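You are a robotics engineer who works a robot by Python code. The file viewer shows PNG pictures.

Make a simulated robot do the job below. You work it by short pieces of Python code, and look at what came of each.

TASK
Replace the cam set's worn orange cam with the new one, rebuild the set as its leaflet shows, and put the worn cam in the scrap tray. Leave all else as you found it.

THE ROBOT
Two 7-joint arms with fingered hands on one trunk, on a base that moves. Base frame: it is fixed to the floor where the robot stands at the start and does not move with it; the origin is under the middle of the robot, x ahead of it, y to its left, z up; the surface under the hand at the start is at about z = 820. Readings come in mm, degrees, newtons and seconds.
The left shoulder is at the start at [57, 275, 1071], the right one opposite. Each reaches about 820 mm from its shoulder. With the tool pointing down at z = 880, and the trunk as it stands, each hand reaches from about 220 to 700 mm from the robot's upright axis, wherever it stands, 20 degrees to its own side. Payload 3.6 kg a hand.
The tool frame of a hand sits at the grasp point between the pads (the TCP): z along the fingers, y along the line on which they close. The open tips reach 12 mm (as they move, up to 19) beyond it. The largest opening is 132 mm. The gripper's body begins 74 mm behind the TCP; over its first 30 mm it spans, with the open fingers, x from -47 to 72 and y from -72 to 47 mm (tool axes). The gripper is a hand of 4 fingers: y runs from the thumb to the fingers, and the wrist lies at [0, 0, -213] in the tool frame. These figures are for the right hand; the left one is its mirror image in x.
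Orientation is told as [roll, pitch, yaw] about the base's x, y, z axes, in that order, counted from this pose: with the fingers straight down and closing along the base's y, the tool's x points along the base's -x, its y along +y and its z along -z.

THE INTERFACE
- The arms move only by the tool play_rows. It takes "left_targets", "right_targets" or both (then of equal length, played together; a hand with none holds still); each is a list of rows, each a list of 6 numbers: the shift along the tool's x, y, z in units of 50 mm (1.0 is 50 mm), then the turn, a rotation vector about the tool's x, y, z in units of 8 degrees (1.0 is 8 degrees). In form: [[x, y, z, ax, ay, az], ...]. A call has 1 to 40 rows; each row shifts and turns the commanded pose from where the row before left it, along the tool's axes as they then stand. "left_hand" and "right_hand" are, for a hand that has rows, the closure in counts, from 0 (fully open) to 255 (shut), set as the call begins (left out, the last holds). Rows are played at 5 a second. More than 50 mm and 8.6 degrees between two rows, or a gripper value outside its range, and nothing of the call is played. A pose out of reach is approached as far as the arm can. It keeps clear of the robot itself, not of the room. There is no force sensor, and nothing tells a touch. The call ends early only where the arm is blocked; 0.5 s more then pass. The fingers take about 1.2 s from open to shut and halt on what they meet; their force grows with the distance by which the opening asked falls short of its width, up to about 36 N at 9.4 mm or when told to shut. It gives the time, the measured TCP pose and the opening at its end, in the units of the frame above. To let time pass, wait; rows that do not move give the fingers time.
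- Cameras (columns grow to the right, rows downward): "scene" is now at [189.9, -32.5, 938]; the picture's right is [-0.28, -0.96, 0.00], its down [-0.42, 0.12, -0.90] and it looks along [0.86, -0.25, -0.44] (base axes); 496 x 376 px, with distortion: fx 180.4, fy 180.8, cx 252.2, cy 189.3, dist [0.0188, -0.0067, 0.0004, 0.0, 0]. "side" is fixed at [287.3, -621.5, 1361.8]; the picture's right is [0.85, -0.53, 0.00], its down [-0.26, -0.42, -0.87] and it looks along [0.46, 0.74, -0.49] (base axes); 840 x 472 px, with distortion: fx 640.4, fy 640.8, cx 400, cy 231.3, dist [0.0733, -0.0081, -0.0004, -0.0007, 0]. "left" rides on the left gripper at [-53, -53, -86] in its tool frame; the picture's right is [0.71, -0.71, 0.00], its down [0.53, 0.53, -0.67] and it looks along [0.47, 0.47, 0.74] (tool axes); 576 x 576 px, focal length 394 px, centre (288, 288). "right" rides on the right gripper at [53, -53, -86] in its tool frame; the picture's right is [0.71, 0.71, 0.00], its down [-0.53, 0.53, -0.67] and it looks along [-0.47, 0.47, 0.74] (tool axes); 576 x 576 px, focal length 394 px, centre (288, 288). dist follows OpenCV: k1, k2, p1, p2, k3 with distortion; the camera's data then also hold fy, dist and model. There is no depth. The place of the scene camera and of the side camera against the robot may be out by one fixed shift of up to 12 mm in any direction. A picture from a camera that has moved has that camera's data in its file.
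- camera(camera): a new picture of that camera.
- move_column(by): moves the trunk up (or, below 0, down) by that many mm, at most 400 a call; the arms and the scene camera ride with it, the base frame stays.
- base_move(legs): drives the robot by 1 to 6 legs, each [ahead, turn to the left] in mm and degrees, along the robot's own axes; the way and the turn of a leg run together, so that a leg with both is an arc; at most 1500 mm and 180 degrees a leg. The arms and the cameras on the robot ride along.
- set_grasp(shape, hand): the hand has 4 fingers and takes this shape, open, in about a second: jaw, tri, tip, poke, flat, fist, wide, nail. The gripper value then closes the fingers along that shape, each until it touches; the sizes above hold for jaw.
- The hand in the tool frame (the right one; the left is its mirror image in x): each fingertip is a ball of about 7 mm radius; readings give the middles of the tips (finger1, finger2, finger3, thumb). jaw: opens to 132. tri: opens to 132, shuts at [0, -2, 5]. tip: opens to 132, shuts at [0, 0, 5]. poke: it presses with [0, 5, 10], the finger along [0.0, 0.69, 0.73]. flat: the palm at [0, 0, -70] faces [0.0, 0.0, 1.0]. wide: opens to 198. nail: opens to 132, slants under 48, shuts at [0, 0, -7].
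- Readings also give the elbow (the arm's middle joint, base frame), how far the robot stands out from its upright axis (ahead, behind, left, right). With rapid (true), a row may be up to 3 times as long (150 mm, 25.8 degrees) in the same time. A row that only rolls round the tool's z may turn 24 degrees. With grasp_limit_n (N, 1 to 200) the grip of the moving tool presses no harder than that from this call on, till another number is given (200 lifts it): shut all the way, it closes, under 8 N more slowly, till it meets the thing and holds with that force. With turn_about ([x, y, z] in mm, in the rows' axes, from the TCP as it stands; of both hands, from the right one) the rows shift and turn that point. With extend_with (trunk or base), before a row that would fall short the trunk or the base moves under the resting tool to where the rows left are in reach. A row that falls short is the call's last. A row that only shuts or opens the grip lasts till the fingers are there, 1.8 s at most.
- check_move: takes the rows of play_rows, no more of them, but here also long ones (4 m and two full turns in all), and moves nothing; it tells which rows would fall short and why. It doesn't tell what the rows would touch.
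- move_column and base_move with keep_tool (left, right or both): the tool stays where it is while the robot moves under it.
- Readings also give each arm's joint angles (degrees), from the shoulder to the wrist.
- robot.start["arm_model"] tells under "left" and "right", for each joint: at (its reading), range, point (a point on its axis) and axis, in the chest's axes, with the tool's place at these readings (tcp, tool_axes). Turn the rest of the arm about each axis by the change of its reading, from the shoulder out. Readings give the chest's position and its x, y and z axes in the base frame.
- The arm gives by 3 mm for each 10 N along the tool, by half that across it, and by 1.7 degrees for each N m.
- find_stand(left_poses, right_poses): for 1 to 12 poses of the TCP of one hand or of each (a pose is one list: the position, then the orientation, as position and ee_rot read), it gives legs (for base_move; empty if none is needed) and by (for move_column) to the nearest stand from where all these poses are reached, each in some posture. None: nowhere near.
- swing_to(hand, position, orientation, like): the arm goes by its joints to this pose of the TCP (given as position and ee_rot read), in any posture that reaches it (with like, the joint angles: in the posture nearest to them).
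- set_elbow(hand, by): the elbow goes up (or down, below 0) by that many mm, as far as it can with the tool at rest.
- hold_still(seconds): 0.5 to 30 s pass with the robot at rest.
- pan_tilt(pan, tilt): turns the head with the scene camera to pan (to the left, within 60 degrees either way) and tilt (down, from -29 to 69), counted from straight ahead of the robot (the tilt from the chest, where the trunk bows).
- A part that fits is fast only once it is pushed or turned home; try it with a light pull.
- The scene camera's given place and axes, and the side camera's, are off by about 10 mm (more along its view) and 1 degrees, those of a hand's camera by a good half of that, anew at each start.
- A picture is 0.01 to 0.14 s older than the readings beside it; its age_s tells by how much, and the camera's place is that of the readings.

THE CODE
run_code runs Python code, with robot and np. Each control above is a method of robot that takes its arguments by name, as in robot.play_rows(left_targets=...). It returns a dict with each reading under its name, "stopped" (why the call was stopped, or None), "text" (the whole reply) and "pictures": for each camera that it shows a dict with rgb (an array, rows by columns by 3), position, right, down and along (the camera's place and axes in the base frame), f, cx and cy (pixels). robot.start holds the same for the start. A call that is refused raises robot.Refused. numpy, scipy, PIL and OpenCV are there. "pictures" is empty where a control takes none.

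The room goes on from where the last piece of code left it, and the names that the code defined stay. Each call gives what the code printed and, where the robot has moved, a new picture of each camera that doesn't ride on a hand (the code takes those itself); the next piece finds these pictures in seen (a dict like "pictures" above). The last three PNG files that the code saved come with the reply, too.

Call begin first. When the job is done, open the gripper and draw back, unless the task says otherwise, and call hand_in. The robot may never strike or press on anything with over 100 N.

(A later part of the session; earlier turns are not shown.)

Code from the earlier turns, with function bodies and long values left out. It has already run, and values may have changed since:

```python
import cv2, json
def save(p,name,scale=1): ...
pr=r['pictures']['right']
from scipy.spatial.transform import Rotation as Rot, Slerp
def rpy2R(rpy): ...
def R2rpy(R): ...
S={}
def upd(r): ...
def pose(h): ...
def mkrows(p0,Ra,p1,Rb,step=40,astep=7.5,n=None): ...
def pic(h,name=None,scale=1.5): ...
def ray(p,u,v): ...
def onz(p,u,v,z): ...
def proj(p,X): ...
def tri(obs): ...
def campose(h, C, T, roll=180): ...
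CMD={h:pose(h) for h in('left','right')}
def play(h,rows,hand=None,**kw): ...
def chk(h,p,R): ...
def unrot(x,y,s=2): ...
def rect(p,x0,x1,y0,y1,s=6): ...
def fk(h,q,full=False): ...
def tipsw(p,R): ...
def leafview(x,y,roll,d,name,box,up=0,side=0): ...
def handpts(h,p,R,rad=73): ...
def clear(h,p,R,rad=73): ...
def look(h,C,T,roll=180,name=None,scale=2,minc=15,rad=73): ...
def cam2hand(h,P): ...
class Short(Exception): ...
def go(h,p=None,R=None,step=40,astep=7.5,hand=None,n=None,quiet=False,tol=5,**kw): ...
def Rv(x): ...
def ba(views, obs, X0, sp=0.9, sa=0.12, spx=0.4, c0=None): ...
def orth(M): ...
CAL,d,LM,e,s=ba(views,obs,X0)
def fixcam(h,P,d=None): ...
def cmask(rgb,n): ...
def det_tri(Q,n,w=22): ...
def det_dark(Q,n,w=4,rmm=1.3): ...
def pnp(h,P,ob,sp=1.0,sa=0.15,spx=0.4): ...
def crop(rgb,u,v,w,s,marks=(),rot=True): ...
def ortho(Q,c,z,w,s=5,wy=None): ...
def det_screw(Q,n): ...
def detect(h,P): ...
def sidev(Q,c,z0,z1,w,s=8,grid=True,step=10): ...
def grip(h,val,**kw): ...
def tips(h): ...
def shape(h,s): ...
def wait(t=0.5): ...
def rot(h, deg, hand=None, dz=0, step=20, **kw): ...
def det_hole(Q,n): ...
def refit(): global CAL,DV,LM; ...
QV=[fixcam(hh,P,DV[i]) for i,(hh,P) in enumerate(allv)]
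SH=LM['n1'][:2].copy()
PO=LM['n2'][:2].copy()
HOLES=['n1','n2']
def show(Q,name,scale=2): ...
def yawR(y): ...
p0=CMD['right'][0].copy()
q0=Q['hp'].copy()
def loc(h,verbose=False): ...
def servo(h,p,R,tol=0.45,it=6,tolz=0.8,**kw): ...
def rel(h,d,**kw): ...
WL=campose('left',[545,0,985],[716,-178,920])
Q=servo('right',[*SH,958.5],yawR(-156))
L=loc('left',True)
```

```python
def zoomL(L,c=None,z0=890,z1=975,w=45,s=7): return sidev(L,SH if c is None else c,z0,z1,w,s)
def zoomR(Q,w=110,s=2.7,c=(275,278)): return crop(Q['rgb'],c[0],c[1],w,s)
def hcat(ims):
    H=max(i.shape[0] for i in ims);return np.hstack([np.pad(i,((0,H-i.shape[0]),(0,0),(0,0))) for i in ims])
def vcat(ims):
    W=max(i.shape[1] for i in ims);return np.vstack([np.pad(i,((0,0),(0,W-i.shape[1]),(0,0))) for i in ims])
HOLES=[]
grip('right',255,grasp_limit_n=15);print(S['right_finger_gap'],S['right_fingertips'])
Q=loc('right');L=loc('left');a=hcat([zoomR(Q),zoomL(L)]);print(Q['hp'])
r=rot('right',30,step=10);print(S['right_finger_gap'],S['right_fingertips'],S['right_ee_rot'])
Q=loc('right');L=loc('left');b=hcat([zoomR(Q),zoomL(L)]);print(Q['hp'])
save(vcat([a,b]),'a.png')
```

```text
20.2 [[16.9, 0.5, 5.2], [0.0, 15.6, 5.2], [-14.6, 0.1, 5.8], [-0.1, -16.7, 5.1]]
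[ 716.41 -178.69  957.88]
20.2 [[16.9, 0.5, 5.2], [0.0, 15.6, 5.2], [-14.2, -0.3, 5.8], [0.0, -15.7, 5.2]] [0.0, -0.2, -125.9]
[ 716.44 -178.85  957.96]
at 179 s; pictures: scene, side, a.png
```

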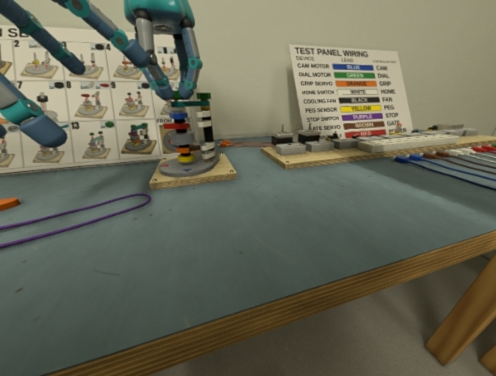

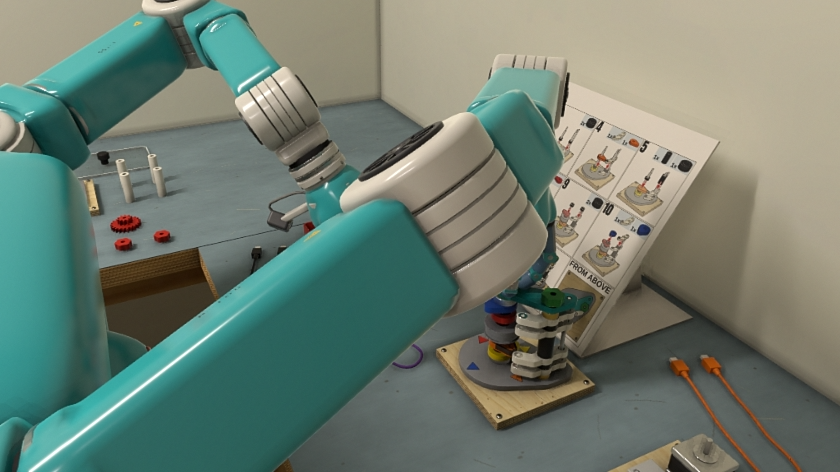

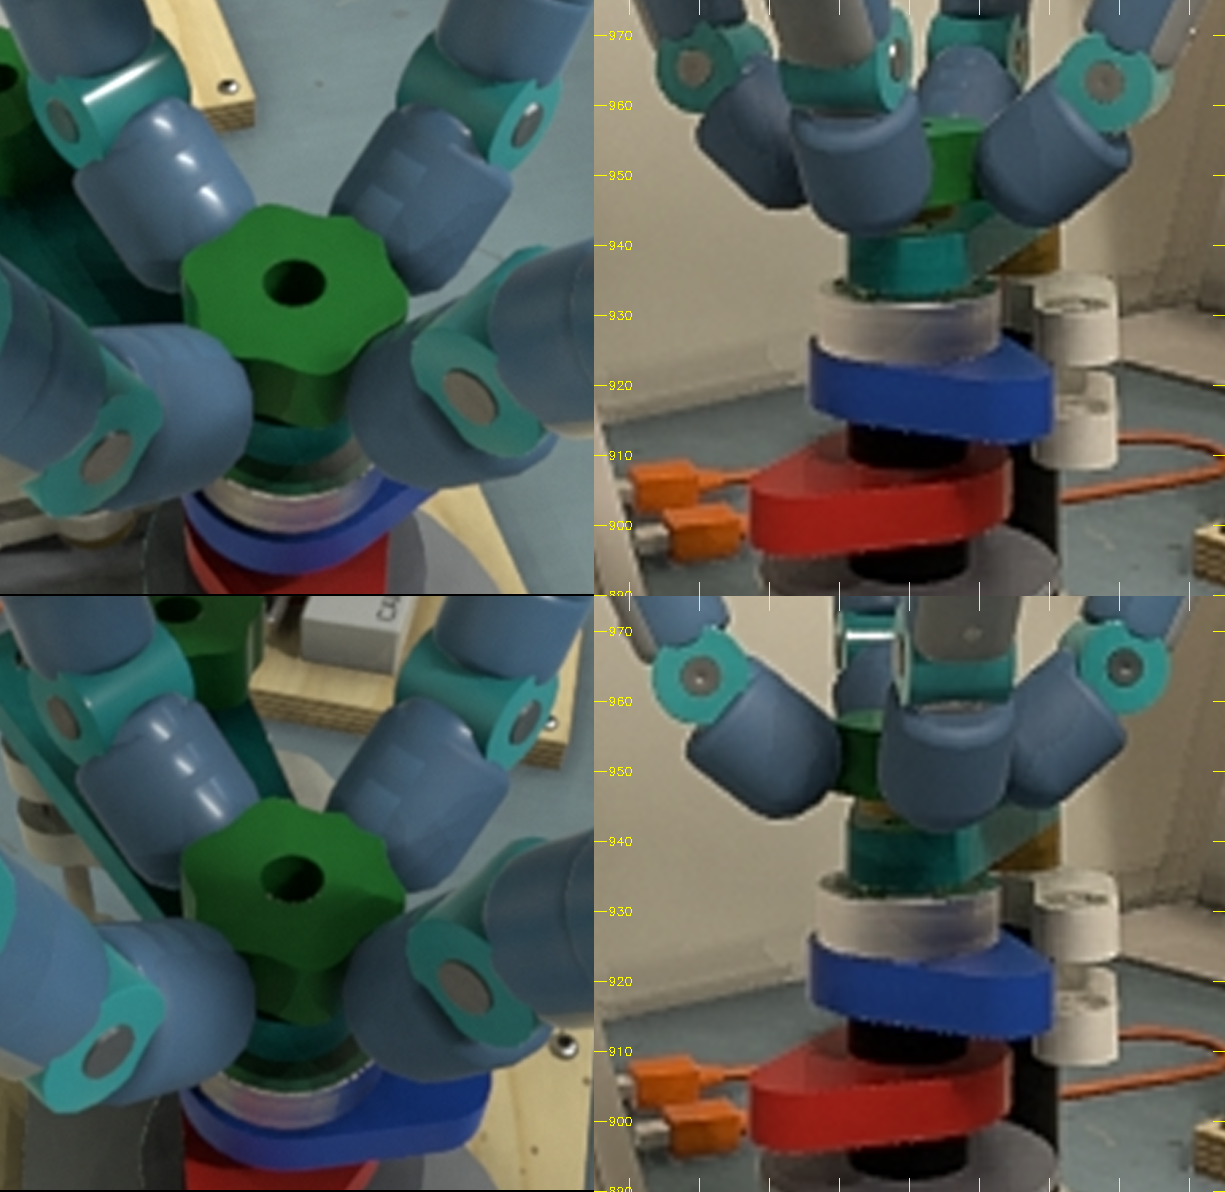

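```python
r=rot('right',210,dz=0.6,step=15);print(S['right_finger_gap'],S['right_fingertips'],S['right_ee_rot'],S['right_position'],S['right_joint angles'])
Q=loc('right');L=loc('left');a=hcat([zoomR(Q),zoomL(L)]);print(Q['hp'],Q['n'])
grip('right',190);print(S['right_finger_gap']);rel('right',[0,0,18],step=9)
Q=loc('right');L=loc('left');b=hcat([zoomR(Q),zoomL(L)]);print(Q['hp'])
save(vcat([a,b]),'a.png')
```

```text
20.4 [[16.0, 0.1, 3.9], [0.0, 15.6, 5.2], [-14.6, -0.2, 5.2], [0.0, -15.7, 5.2]] [0.0, -0.1, 84.6] [716.0, -177.3, 957.8] [111.3, 18.5, -82.9, 50.5, 108.9, -92.3, -127.5]
[ 716.47 -177.98  957.08] 1
33.6
[ 715.89 -180.71  976.16]
at 184 s; pictures: scene, side, a.png
```

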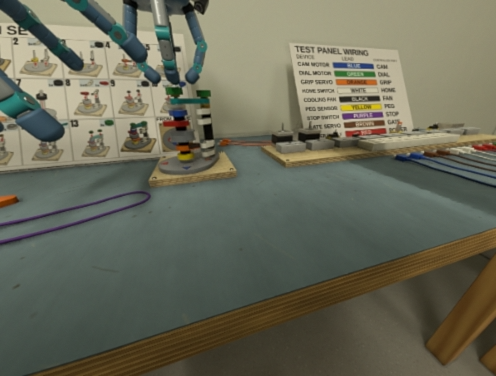

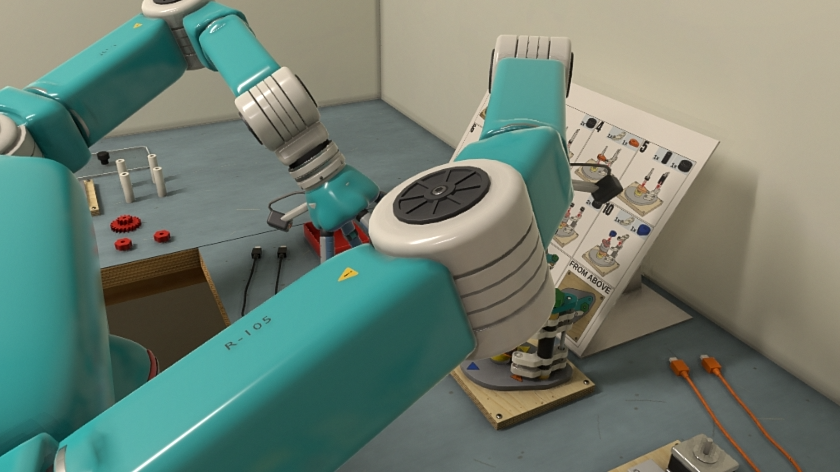

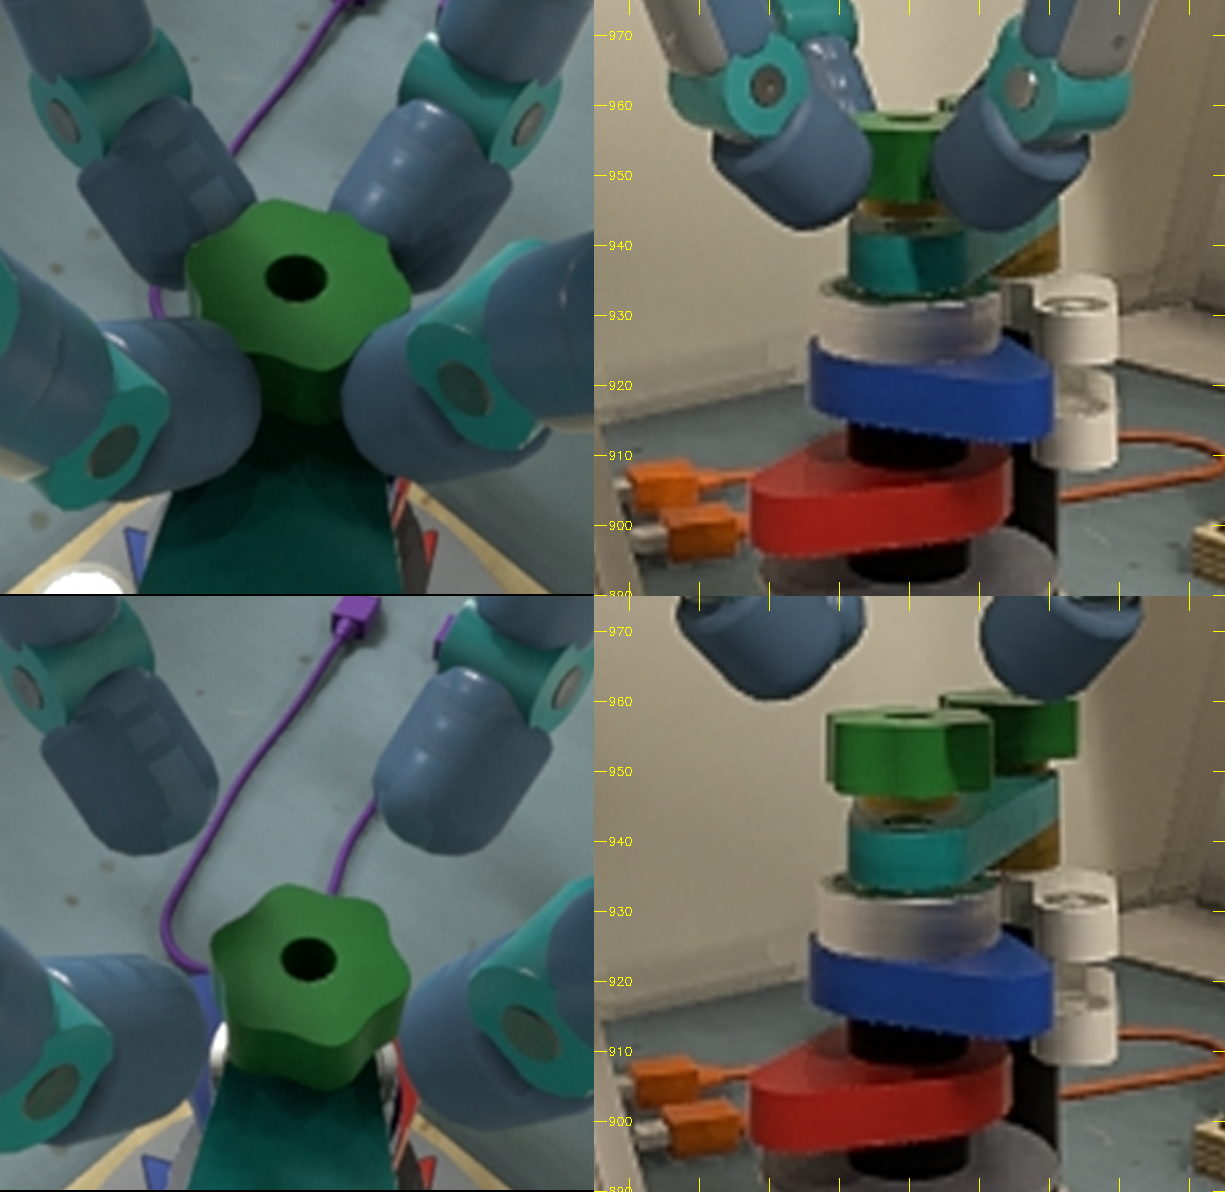

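```python
def nutz(L,c,z0=945,z1=985):
    s=10;im=sidev(L,c,z0,z1,4,s,grid=False).astype(float)
    g=(im[...,1]-0.5*(im[...,0]+im[...,2]))/(im.sum(2)+20)
    col=g[:,25:56].mean(1);br=im[:,25:56,1].mean(1)
    green=(col>0.12)&(im[:,25:56,2].mean(1)<0.75*br)
    idx=np.where(green)[0]
    if len(idx)==0: return None
    return z1-idx.min()/s
def hole_in_tool(Q,zt=1.0,col='green'):
    # centre of the nut's hole in the tool frame if its top lies at tool z = zt
    X=Q['hp']+Q['hR']@[0,0,zt];LM['_t']=X;b=det_hole(Q,'_t');del LM['_t']
    return None if b is None else np.array(b[:2])
print(nutz(QV[1],SH),nutz(L,SH))
def servo(h,p,R,tol=0.5,it=5,tolz=0.8,quiet=False,**kw):
    p=np.array(p,float)
    for i in range(it+1):
        Q=loc(h);e=p-Q['hp'];Re=R@Q['hR'].T;ea=np.degrees(Rot.from_matrix(Re).as_rotvec())
        if (np.linalg.norm(e[:2])<tol and abs(e[2])<tolz and np.linalg.norm(ea)<0.6) or i==it: break
        go(h,CMD[h][0]+e*(1 if np.linalg.norm(e)>1.5 else 0.8),(Re if np.linalg.norm(ea)>0.6 else np.eye(3))@CMD[h][1],quiet=True,tol=9,**kw)
    if not quiet: print('  servo',i,'e',e,'ea',ea,'n',Q['n'])
    return Q
def curyaw(h): return R2rpy(CMD[h][1])[2]
def unscrew(c,ztop,y0=-156,span=240,pull=2.5):
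    # hand is open above the nut at yaw y0+span
    rot('right',-span)
    Q=servo('right',[*c,ztop+16],yawR(y0),tol=0.9,tolz=1.2,quiet=True)
    rel('right',[0,0,-15.3],step=8)
    Q=servo('right',[*c,ztop+0.7],yawR(y0),tol=0.7,it=3)
    grip('right',255,grasp_limit_n=15);g0=S['right_finger_gap']
    Q0=loc('right');h0=hole_in_tool(Q0)
    rot('right',span,dz=span/360,step=15)
    Q1=loc('right');h1=hole_in_tool(Q1);L1=loc('left');z1=pose('right')[0][2]
    rel('right',[0,0,pull]);Q2=loc('right');h2=hole_in_tool(Q2);L2=loc('left')
    print('gap',g0,S['right_finger_gap'],'hole',h0,h1,h2,'hand z',round(Q1['hp'][2],1),round(Q2['hp'][2],1),'nut',nutz(L1,c),nutz(L2,c))
    return Q2,L1,L2
ims=[];ztop=958.1
for k in range(2):
    Q2,L1,L2=unscrew(SH,ztop)
    ims.append(hcat([zoomR(Q2,80,2.5),zoomL(L1,SH,930,975,25,8),zoomL(L2,SH,930,975,25,8)]))
    if nutz(L2,SH)-nutz(L1,SH)>1.0: print('free?');break
    rel('right',[0,0,-2.5]);grip('right',190);rel('right',[0,0,16],step=9);ztop+=0.67
    L=loc('left');print('nut top',nutz(L,SH))
save(vcat(ims),'a.png')
```

```text
957.8 958.2
  servo 1 e [ 0.28 -0.1  -0.54] ea [ 0.15 -0.03 -0.29] n 4
gap 19.8 19.9 hole [277.3  284.44] [277.38 284.23] [277.52 283.97] hand z 959.3 959.5 nut 959.2 959.3
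nut top 959.0
  servo 0 e [-0.32  0.35 -0.59] ea [ 0.09 -0.16 -0.13] n 4
gap 20.1 20.0 hole [275.24 284.21] [275.2  284.45] [275.16 283.84] hand z 960.4 960.7 nut 959.8 959.8
nut top 959.7
at 209 s; pictures: scene, side, a.png
```

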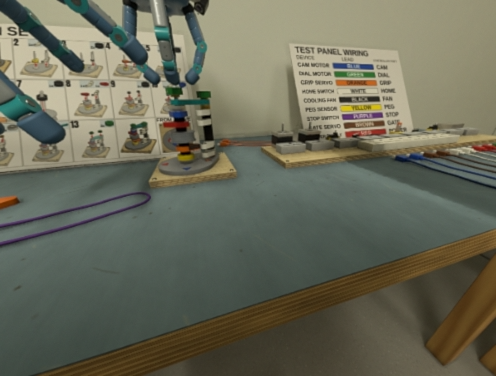

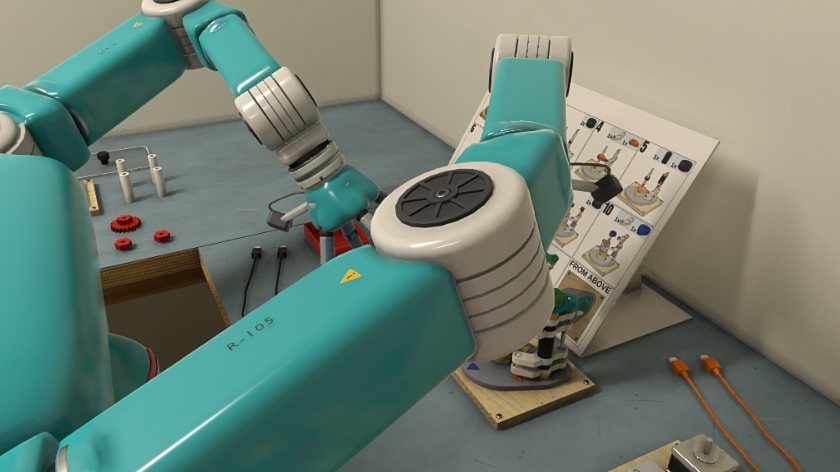

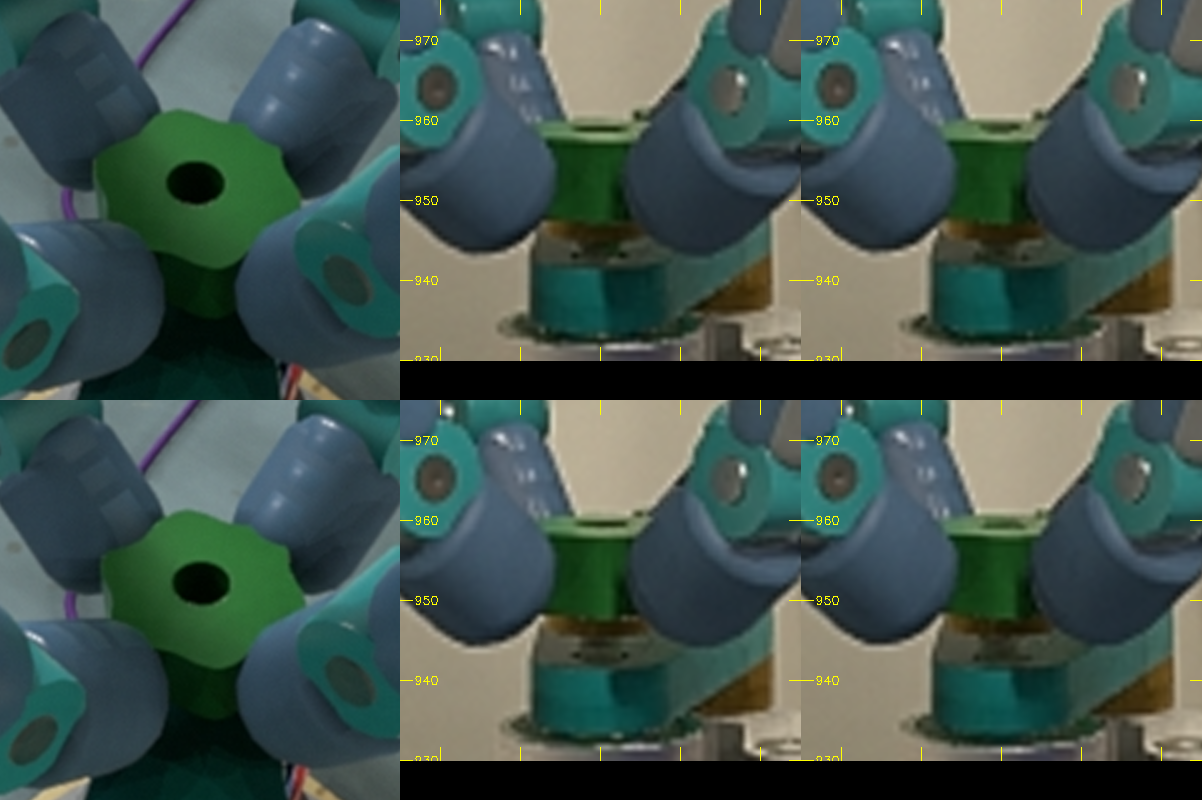

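```python
ims=[];n1strokes=3
for k in range(7):
    Q2,L1,L2=unscrew(SH,ztop);n1strokes+=1
    ims.append(hcat([zoomR(Q2,80,2.5),zoomL(L1,SH,930,975,25,8),zoomL(L2,SH,930,975,25,8)]))
    if nutz(L2,SH)-nutz(L1,SH)>0.8 or nutz(L1,SH)-ztop>2: print('free?');break
    rel('right',[0,0,-2.5]);grip('right',190);rel('right',[0,0,16],step=9);ztop+=0.67
    L=loc('left');zz=nutz(L,SH);print('nut top',zz,'expected',ztop+0.3)
    if abs(zz-ztop-0.3)>0.6: break
print(n1strokes)
save(vcat(ims[-3:]),'a.png')
```

```text
servo 3 e [ 0.41 -0.08 -0.76] ea [ 0.08 -0.2  -0.35] n 3
gap 19.5 19.8 hole [277.71 280.64] [278.71 281.52] [279.21 280.93] hand z 960.7 959.7 nut 960.6 960.6
nut top 960.4 expected 960.4099999999999
  servo 1 e [ 0.02 -0.52 -0.32] ea [ 0.13 -0.   -0.01] n 4
gap 20.2 20.2 hole [277.55 285.58] [275.46 284.08] [275.99 283.36] hand z 961.4 961.5 nut 961.1 961.3
nut top 960.6 expected 961.0799999999998
  servo 1 e [0.19 0.23 0.59] ea [ 0.14 -0.19 -0.09] n 3
gap 18.6 19.2 hole [276.22 284.78] [275.3  284.95] [275.74 284.59] hand z 961.5 961.7 nut 961.8 961.5
nut top 961.3 expected 961.7499999999998
  servo 3 e [ 0.25 -0.79  0.23] ea [-0.05  0.1  -0.09] n 3
gap 20.0 19.7 hole [276.72 285.39] [275.03 283.92] [275.53 283.76] hand z 963.1 965.6 nut 962.9 965.0
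free?
7
at 260 s; pictures: scene, side, a.png
```

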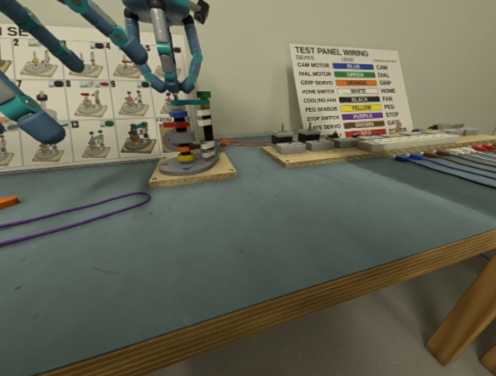

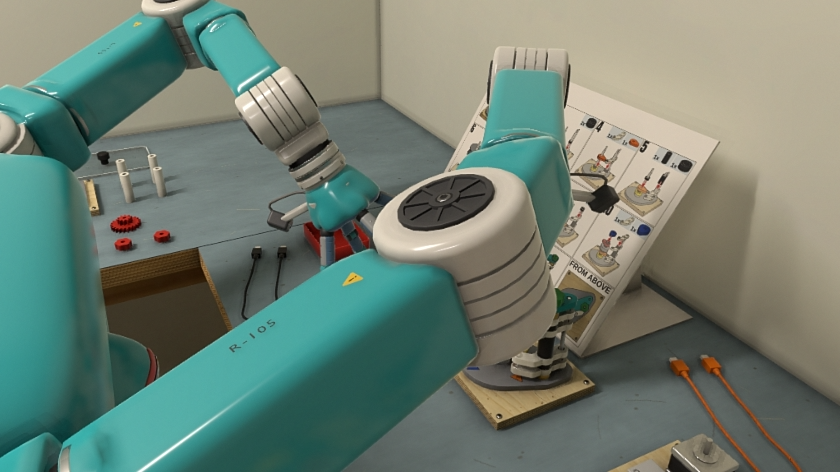

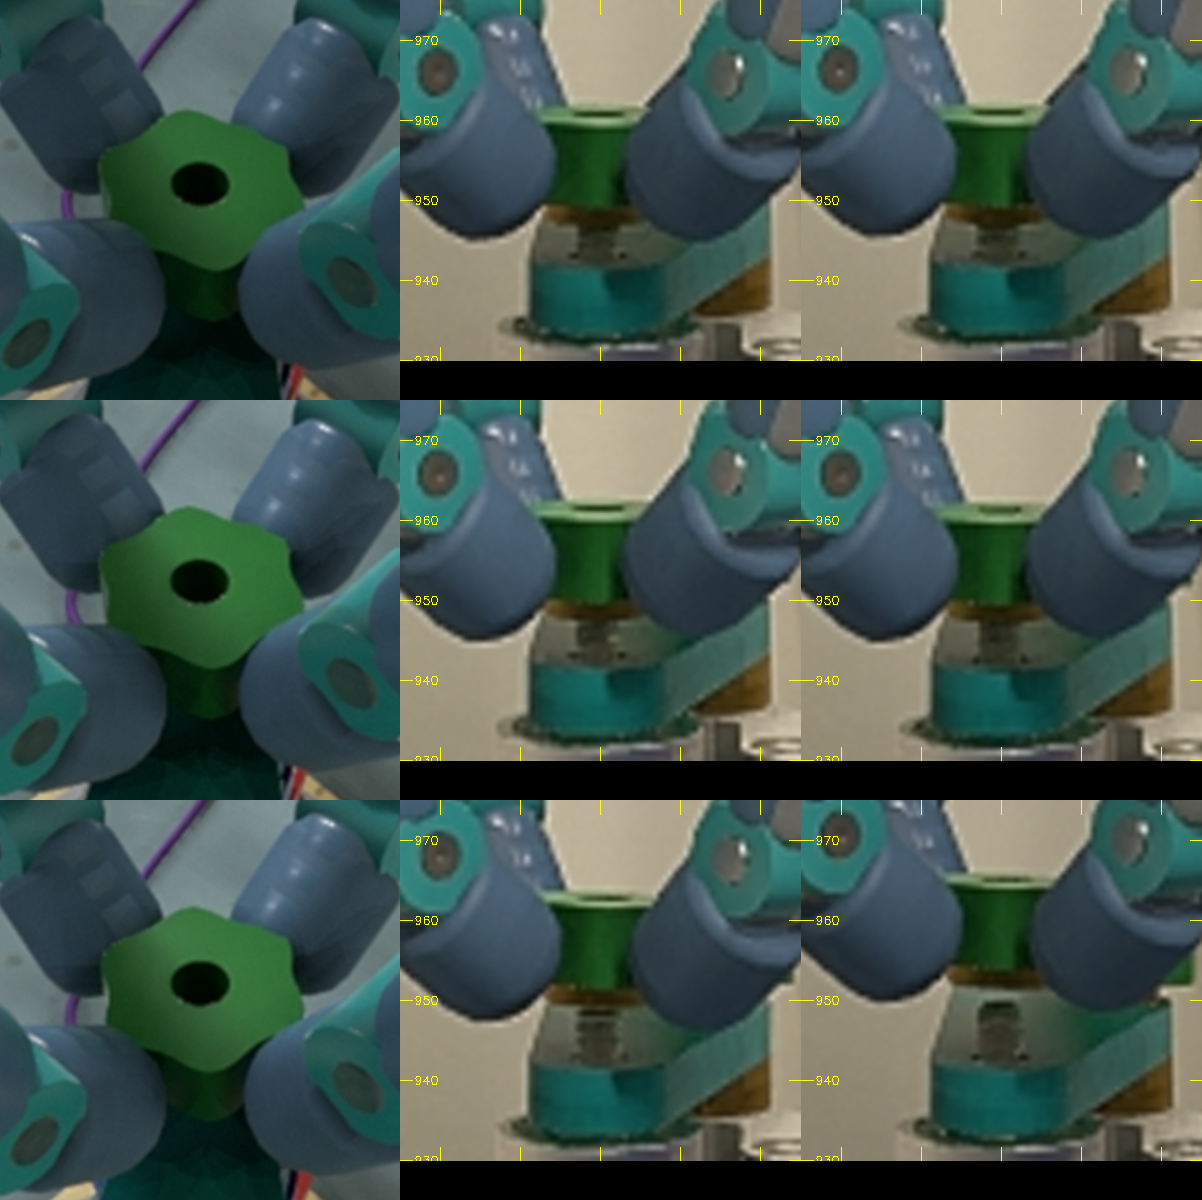

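```python
rel('right',[0,0,25],step=10);L=loc('left');save(zoomL(L,SH,925,975,35,10),'b.png')
rot('right',-84)
go('right',[600,-330,985],tol=8)
go('right',[545,-400,985],yawR(0),tol=8)
def mosaic(Qs,x0,x1,y0,y1,z=820,s=2.2):
    c=((x0+x1)/2,(y0+y1)/2);out=[]
    for Q in Qs:
        m=np.zeros((576,576,3),np.uint8);cv2.fillPoly(m,[np.array(Q.get('poly',[[150,5],[420,5],[410,560],[150,560]]))],(255,255,255))
        a=ortho(Q,c,z,(y1-y0)/2,s,(x1-x0)/2).astype(float);b=ortho(dict(Q,rgb=m),c,z,(y1-y0)/2,s,(x1-x0)/2)
        a[b<250]=np.nan;out.append(a)
    im=np.nan_to_num(np.nanmedian(out,0)).astype(np.uint8)
    for x in range(int(np.ceil(x0/50)*50),x1,50): cv2.putText(im,str(x),(2,int((x1-x)*s)+4),0,0.4,(255,255,0),1)
    for y in range(int(np.ceil(y0/50)*50),y1,50): cv2.putText(im,str(y),(int((y1-y)*s)-15,12),0,0.4,(255,255,0),1)
    for x in range(int(np.ceil(x0/50)*50),x1,50):
        for y in range(int(np.ceil(y0/50)*50),y1,50): cv2.circle(im,(int((y1-y)*s),int((x1-x)*s)),1,(255,255,0),-1)
    return im
Qs=[]
for y in(0,-45,-90,-135):
    if y: rot('right',-45)
    Q=fixcam('right',pic('right'));Q['poly']=[[5,5],[570,5],[570,170],[5,170]];Qs.append(Q)
Qs.append(dict(fixcam('right',pr),poly=[[70,5],[470,5],[470,340],[70,340]]))
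Qs+=[dict(q,poly=[[150,5],[420,5],[420,340],[150,340]]) for q in QV[13:16]]
import warnings;warnings.filterwarnings('ignore')
save(mosaic(Qs,380,760,-650,-50,s=2),'a.png')
```

```text
right at [ 601.5 -330.8  981.8] [0.  0.  0.2] err [ 1.5 -0.8 -3.2] [0.04 0.1  0.12] gap 19.6
right at [ 544.6 -399.2  984. ] [-0.1  0.   0.2] err [-0.4  0.8 -1. ] [-0.1 -0.   0.2] gap 19.6
at 268 s; pictures: scene, side, b.png, a.png
```

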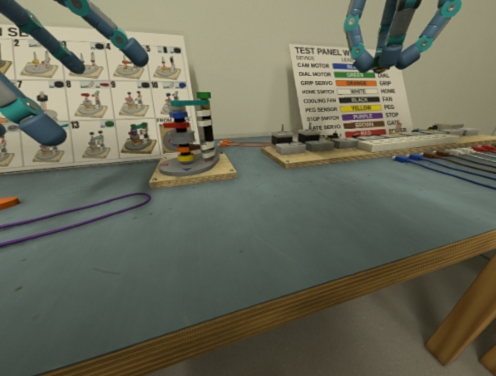

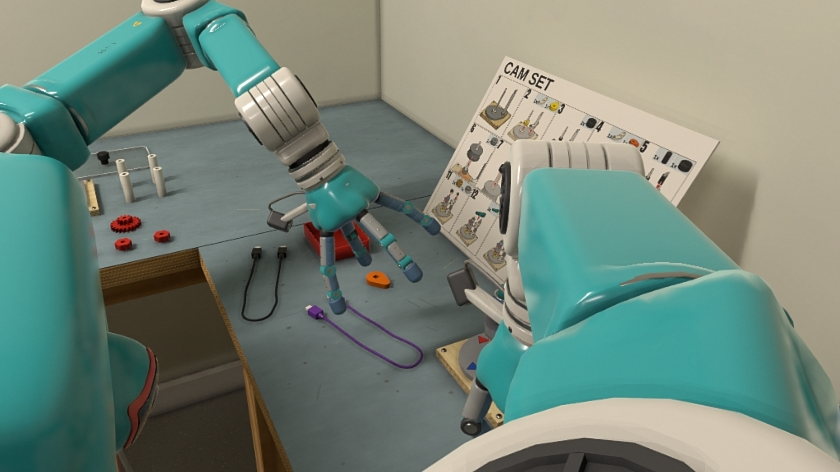

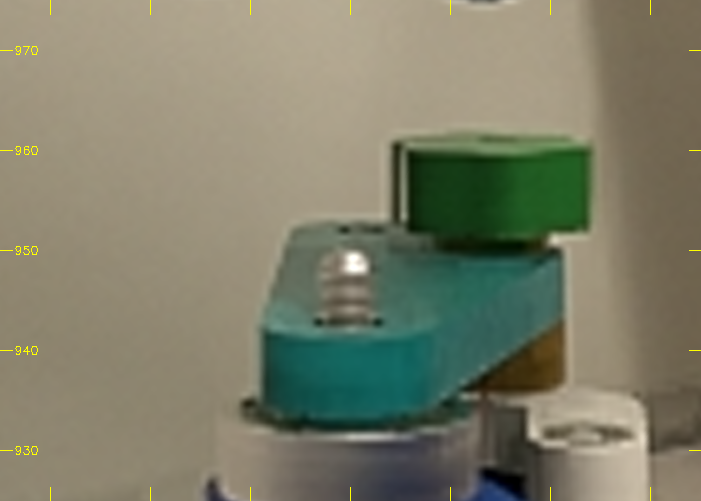

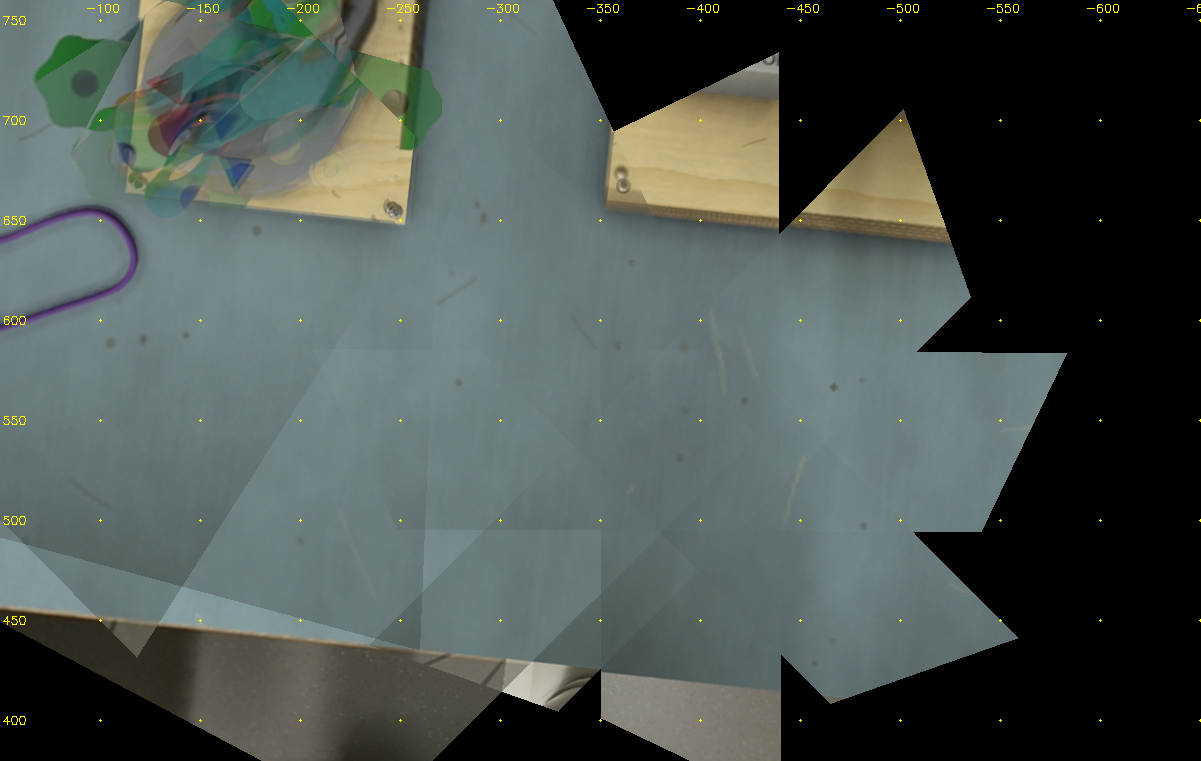

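```python
X,res=tri([(QV[i],*unrot(x+.5,y+.5)) for i,(x,y) in enumerate([(834,826),(758,971),(508,1000),(410,853),(768,731)])]);print(X,res)
TZ=X[2]
def gom(h,p,R=None,**kw):
    # go, then remove the tracking offset by the reading
    kw.setdefault('tol',9);go(h,p,R,quiet=True,**kw)
    e=np.array(p,float)-pose(h)[0]
    if np.linalg.norm(e)>1.2: rel(h,e)
rot('right',135)
PARK={}
def putdown(name,xy,ztcp,open_to,yaw=None,h='right',zhi=880):
    R=None if yaw is None else yawR(yaw)
    gom(h,[*xy,zhi],R)
    rel(h,[0,0,ztcp+6-pose(h)[0][2]],step=15)
    for i in range(3):
        dz=ztcp-pose(h)[0][2]
        rel(h,[0,0,dz*(0.6 if i==0 else 1)],step=2)
        if i>0 and abs(ztcp-pose(h)[0][2])<0.8: break
    Q0=fixcam(h,pic(h));PARK[name]=dict(p=pose(h)[0],R=CMD[h][1].copy(),Q=Q0,gap=S[h+'_finger_gap']);print('down at',pose(h)[0],S[h+'_finger_gap'])
    grip(h,open_to);Q1=fixcam(h,pic(h))
    rel(h,[0,0,25],step=8);Q2=fixcam(h,pic(h));PARK[name]['Q2']=Q2
    save(hcat([zoomR(q,110,1.8) for q in(Q0,Q1,Q2)]),'p.png')
go('right',[564,-515,900],yawR(0),tol=8)
putdown('nut1',(564,-515),TZ+14.2,185)
```

```text
[ 644.78 -178.17  820.37] [0.21, 0.13, 0.05, 0.17, 0.15]
right at [ 562.6 -510.9  898.4] [0.1 0.  0. ] err [-1.4  4.1 -1.6] [0.1 0.  0. ] gap 19.4
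down at [ 564.5 -517.4  834.4] 19.4
at 278 s; pictures: scene, side, p.png
```

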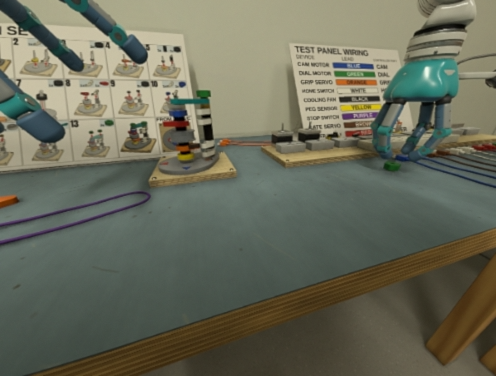

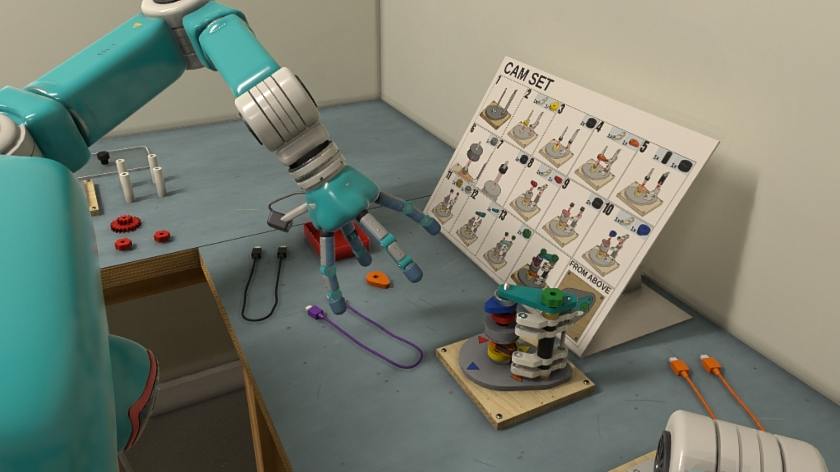

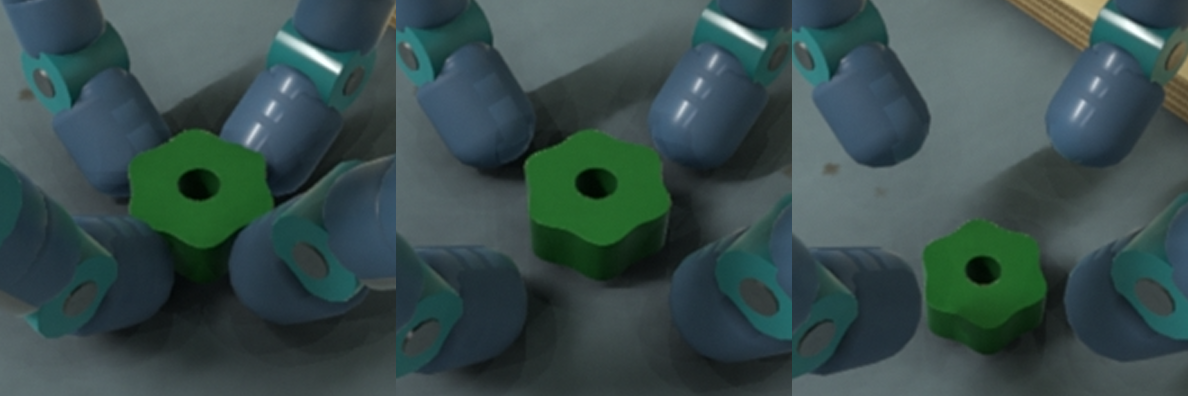

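```python
go('right',[580,-450,985],tol=9)
grip('right',190)
go('right',[PO[0],PO[1],985],yawR(0),tol=9)
rot('right',84);rel('right',[0,0,-12])
L=loc('left');z00=nutz(L,PO);print('start',z00)
ims=[];n2strokes=0;ztop=955.9
for k in range(8):
    Q2,L1,L2=unscrew(PO,ztop);n2strokes+=1
    ims.append(hcat([zoomR(Q2,80,2.5),zoomL(L1,PO,930,975,25,8),zoomL(L2,PO,930,975,25,8)]))
    if nutz(L2,PO)-nutz(L1,PO)>0.8 or nutz(L1,PO)-ztop>2.2: print('free?');break
    rel('right',[0,0,-2.5]);grip('right',190);rel('right',[0,0,16],step=9);ztop+=0.64
    L=loc('left');zz=nutz(L,PO);print('nut top',zz,'expected',z00+0.64*n2strokes)
    if abs(zz-z00-0.64*n2strokes)>0.6: break
print(n2strokes)
save(vcat(ims[:1]+ims[-2:]),'a.png')
```

```text
right at [ 578.8 -448.8  981.1] [ 0.1  0.  -0.1] err [-1.2  1.2 -3.9] [ 0.1 -0.  -0.1] gap 37.5
right at [ 733.4 -224.8  981.9] [0.  0.1 0. ] err [-5.89  2.08 -3.1 ] [0.  0.1 0. ] gap 34.4
start 955.8
  servo 1 e [-0.31  0.2  -0.19] ea [ 0.06 -0.16 -0.02] n 1
gap 18.5 18.6 hole [274.89 285.05] [275.47 285.26] [275.82 284.62] hand z 955.1 956.2 nut 956.3 956.2
nut top 956.1 expected 956.4399999999999
  servo 0 e [ 0.4  -0.02 -0.37] ea [-0.11 -0.03 -0.04] n 1
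gap 18.9 19.0 hole [278.67 287.38] [277.46 286.98] [277.92 286.5 ] hand z 956.7 956.9 nut 956.8 957.2
nut top 957.2 expected 957.0799999999999
  servo 1 e [-0.49  0.49  0.55] ea [-0.03 -0.2  -0.07] n 1
gap 20.8 20.9 hole [273.99 286.07] [276.05 285.42] [276.31 283.9 ] hand z 957.3 958.0 nut 957.8 956.1
nut top 957.7 expected 957.7199999999999
  servo 3 e [ 1.4  -1.09  0.82] ea [ 0.2  -0.13 -0.04] n 0
gap 19.7 19.2 hole [276.6  285.51] [274.98 289.09] [275.18 287.72] hand z 957.0 957.5 nut 958.5 958.1
nut top 958.4 expected 958.3599999999999
  servo 3 e [-0.47  0.12 -0.97] ea [ 0.12  0.02 -0.  ] n 1
gap 17.7 18.0 hole [277.68 287.43] [280.44 287.16] [280.4  286.36] hand z 959.3 959.5 nut 957.4 959.0
free?
5
at 349 s; pictures: scene, side, a.png
```

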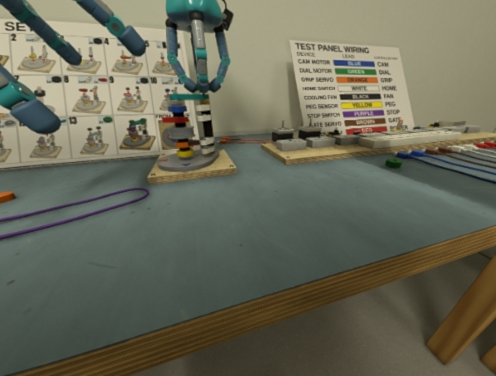

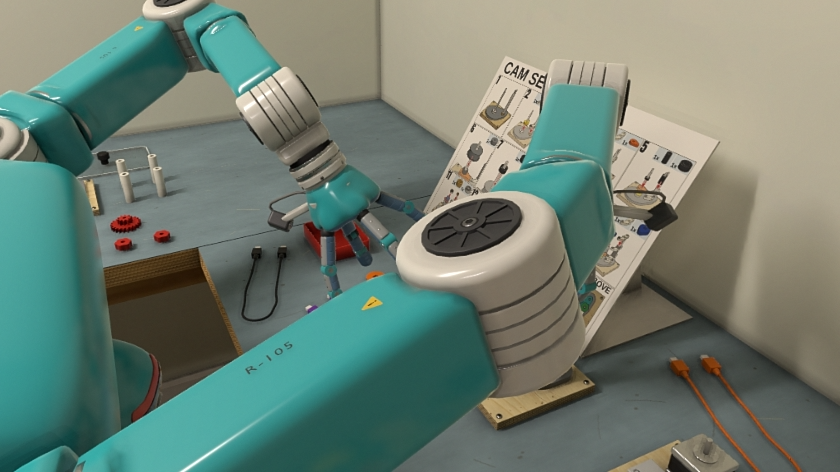

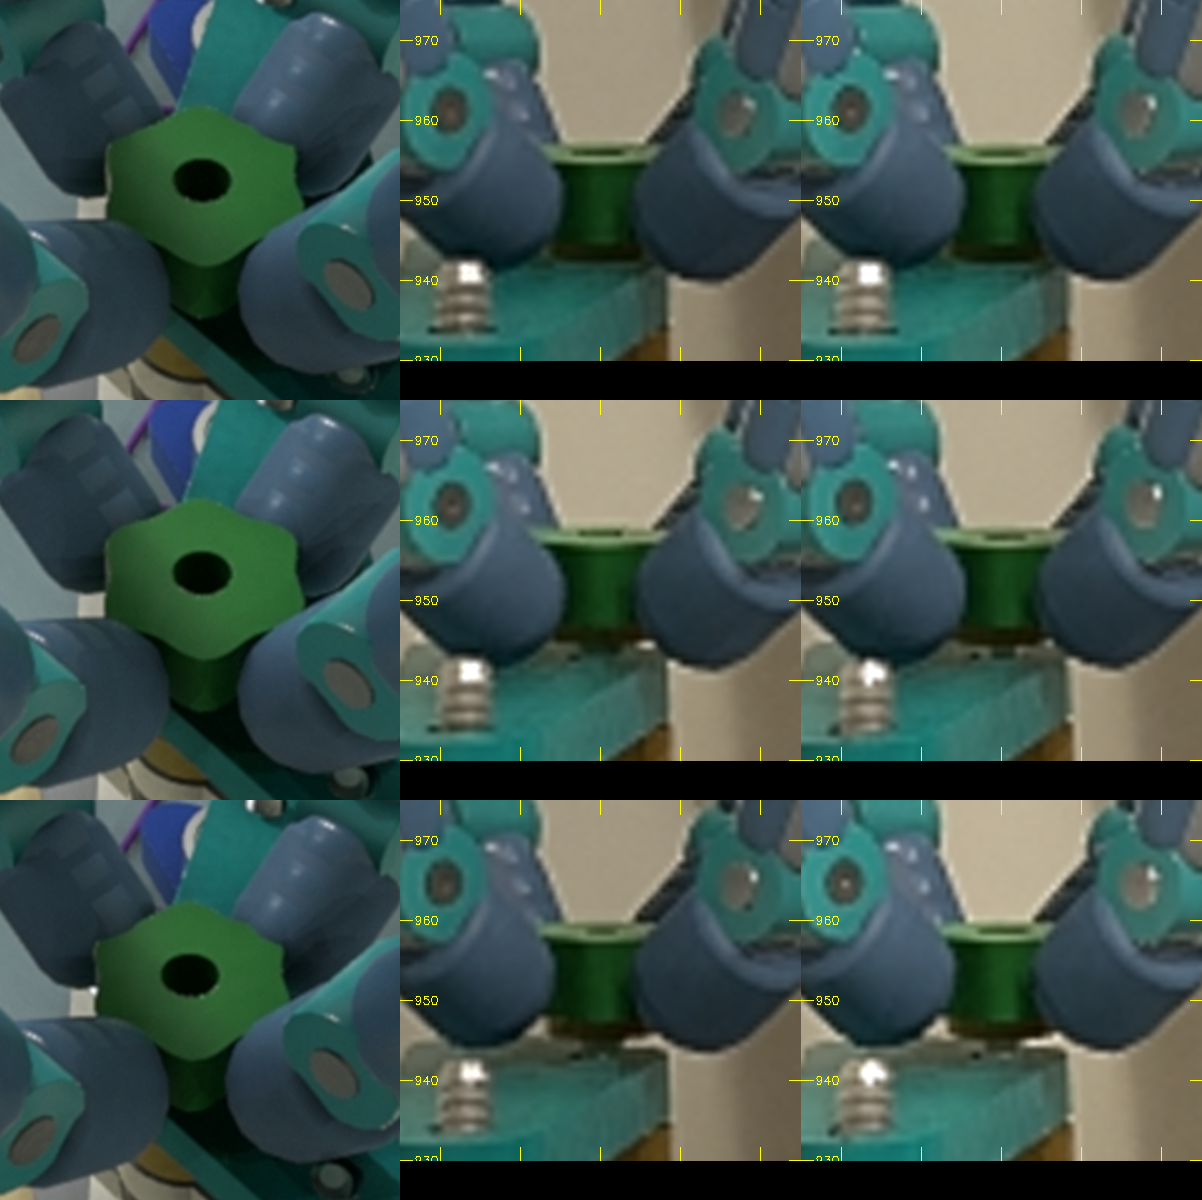

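```python
def nutz(L,c,z0=945,z1=985):
    s=10;im=sidev(L,c,z0,z1,4,s,grid=False).astype(float)
    g=(im[...,1]-0.5*(im[...,0]+im[...,2]))/(im.sum(2)+20)
    col=g[:,25:56].mean(1);gr=(im[...,1]-im[...,0])[:,25:56].mean(1)
    idx=np.where((col>0.16)&(gr>8))[0]
    return None if len(idx)==0 else z1-idx.min()/s
print(nutz(L1,PO),nutz(L2,PO),nutz(L,PO))
rel('right',[0,0,-2.5]);grip('right',190);rel('right',[0,0,16],step=9);ztop+=0.64
def unscrew(c,ztop,y0=-156,span=240,pull=2.5,key='n2'):
    global HOLES
    rot('right',-span);LM[key][2]=ztop-0.3;HOLES=[key]
    Q=servo('right',[*c,ztop+16],yawR(y0),tol=0.9,tolz=1.2,quiet=True)
    rel('right',[0,0,-15.3],step=8)
    Q=servo('right',[*c,ztop+0.7],yawR(y0),tol=0.7,it=3);HOLES=[]
    grip('right',255,grasp_limit_n=15);g0=S['right_finger_gap']
    Q0=loc('right');h0=hole_in_tool(Q0)
    rot('right',span,dz=span/360,step=15)
    Q1=loc('right');h1=hole_in_tool(Q1);L1=loc('left');z1=pose('right')[0][2]
    rel('right',[0,0,pull]);Q2=loc('right');h2=hole_in_tool(Q2);L2=loc('left')
    print('gap',g0,S['right_finger_gap'],'hole',h0,h1,h2,'hand z',round(Q1['hp'][2],1),round(Q2['hp'][2],1),'nut',nutz(L1,c),nutz(L2,c))
    return Q2,L1,L2
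ims=[]
for k in range(6):
    Q2,L1,L2=unscrew(PO,ztop);n2strokes+=1
    ims.append(hcat([zoomR(Q2,80,2.5),zoomL(L1,PO,930,975,25,8),zoomL(L2,PO,930,975,25,8)]))
    if nutz(L2,PO)-nutz(L1,PO)>0.9 or nutz(L1,PO)-ztop>2.2: print('free?');break
    rel('right',[0,0,-2.5]);grip('right',190);rel('right',[0,0,16],step=9);ztop+=0.64
    L=loc('left');zz=nutz(L,PO);print('nut top',zz,'expected',ztop)
print(n2strokes)
save(vcat(ims[-3:]),'a.png')
```

```text
957.2 957.3 956.7
  servo 0 e [ 0.57  0.12 -0.22] ea [ 0.17 -0.1  -0.14] n 3
gap 20.1 18.2 hole [278.02 283.59] [278.27 284.97] [278.08 284.26] hand z 959.9 960.2 nut 957.7 957.7
nut top 957.8 expected 959.7399999999999
  servo 3 e [-0.3  -0.64 -0.39] ea [ 0.22 -0.12  0.17] n 2
gap 17.8 17.9 hole [276.44 284.59] [278.17 284.53] [278.82 284.83] hand z 962.2 964.1 nut 961.1 961.3
nut top 958.0 expected 960.3799999999999
  servo 1 e [-0.21 -0.06  0.42] ea [ 0.11 -0.36 -0.02] n 2
gap 19.9 20.2 hole [275.09 286.67] [276.31 286.03] [276.47 286.03] hand z 961.0 964.2 nut 959.5 962.6
free?
8
at 390 s; pictures: scene, side, a.png
```

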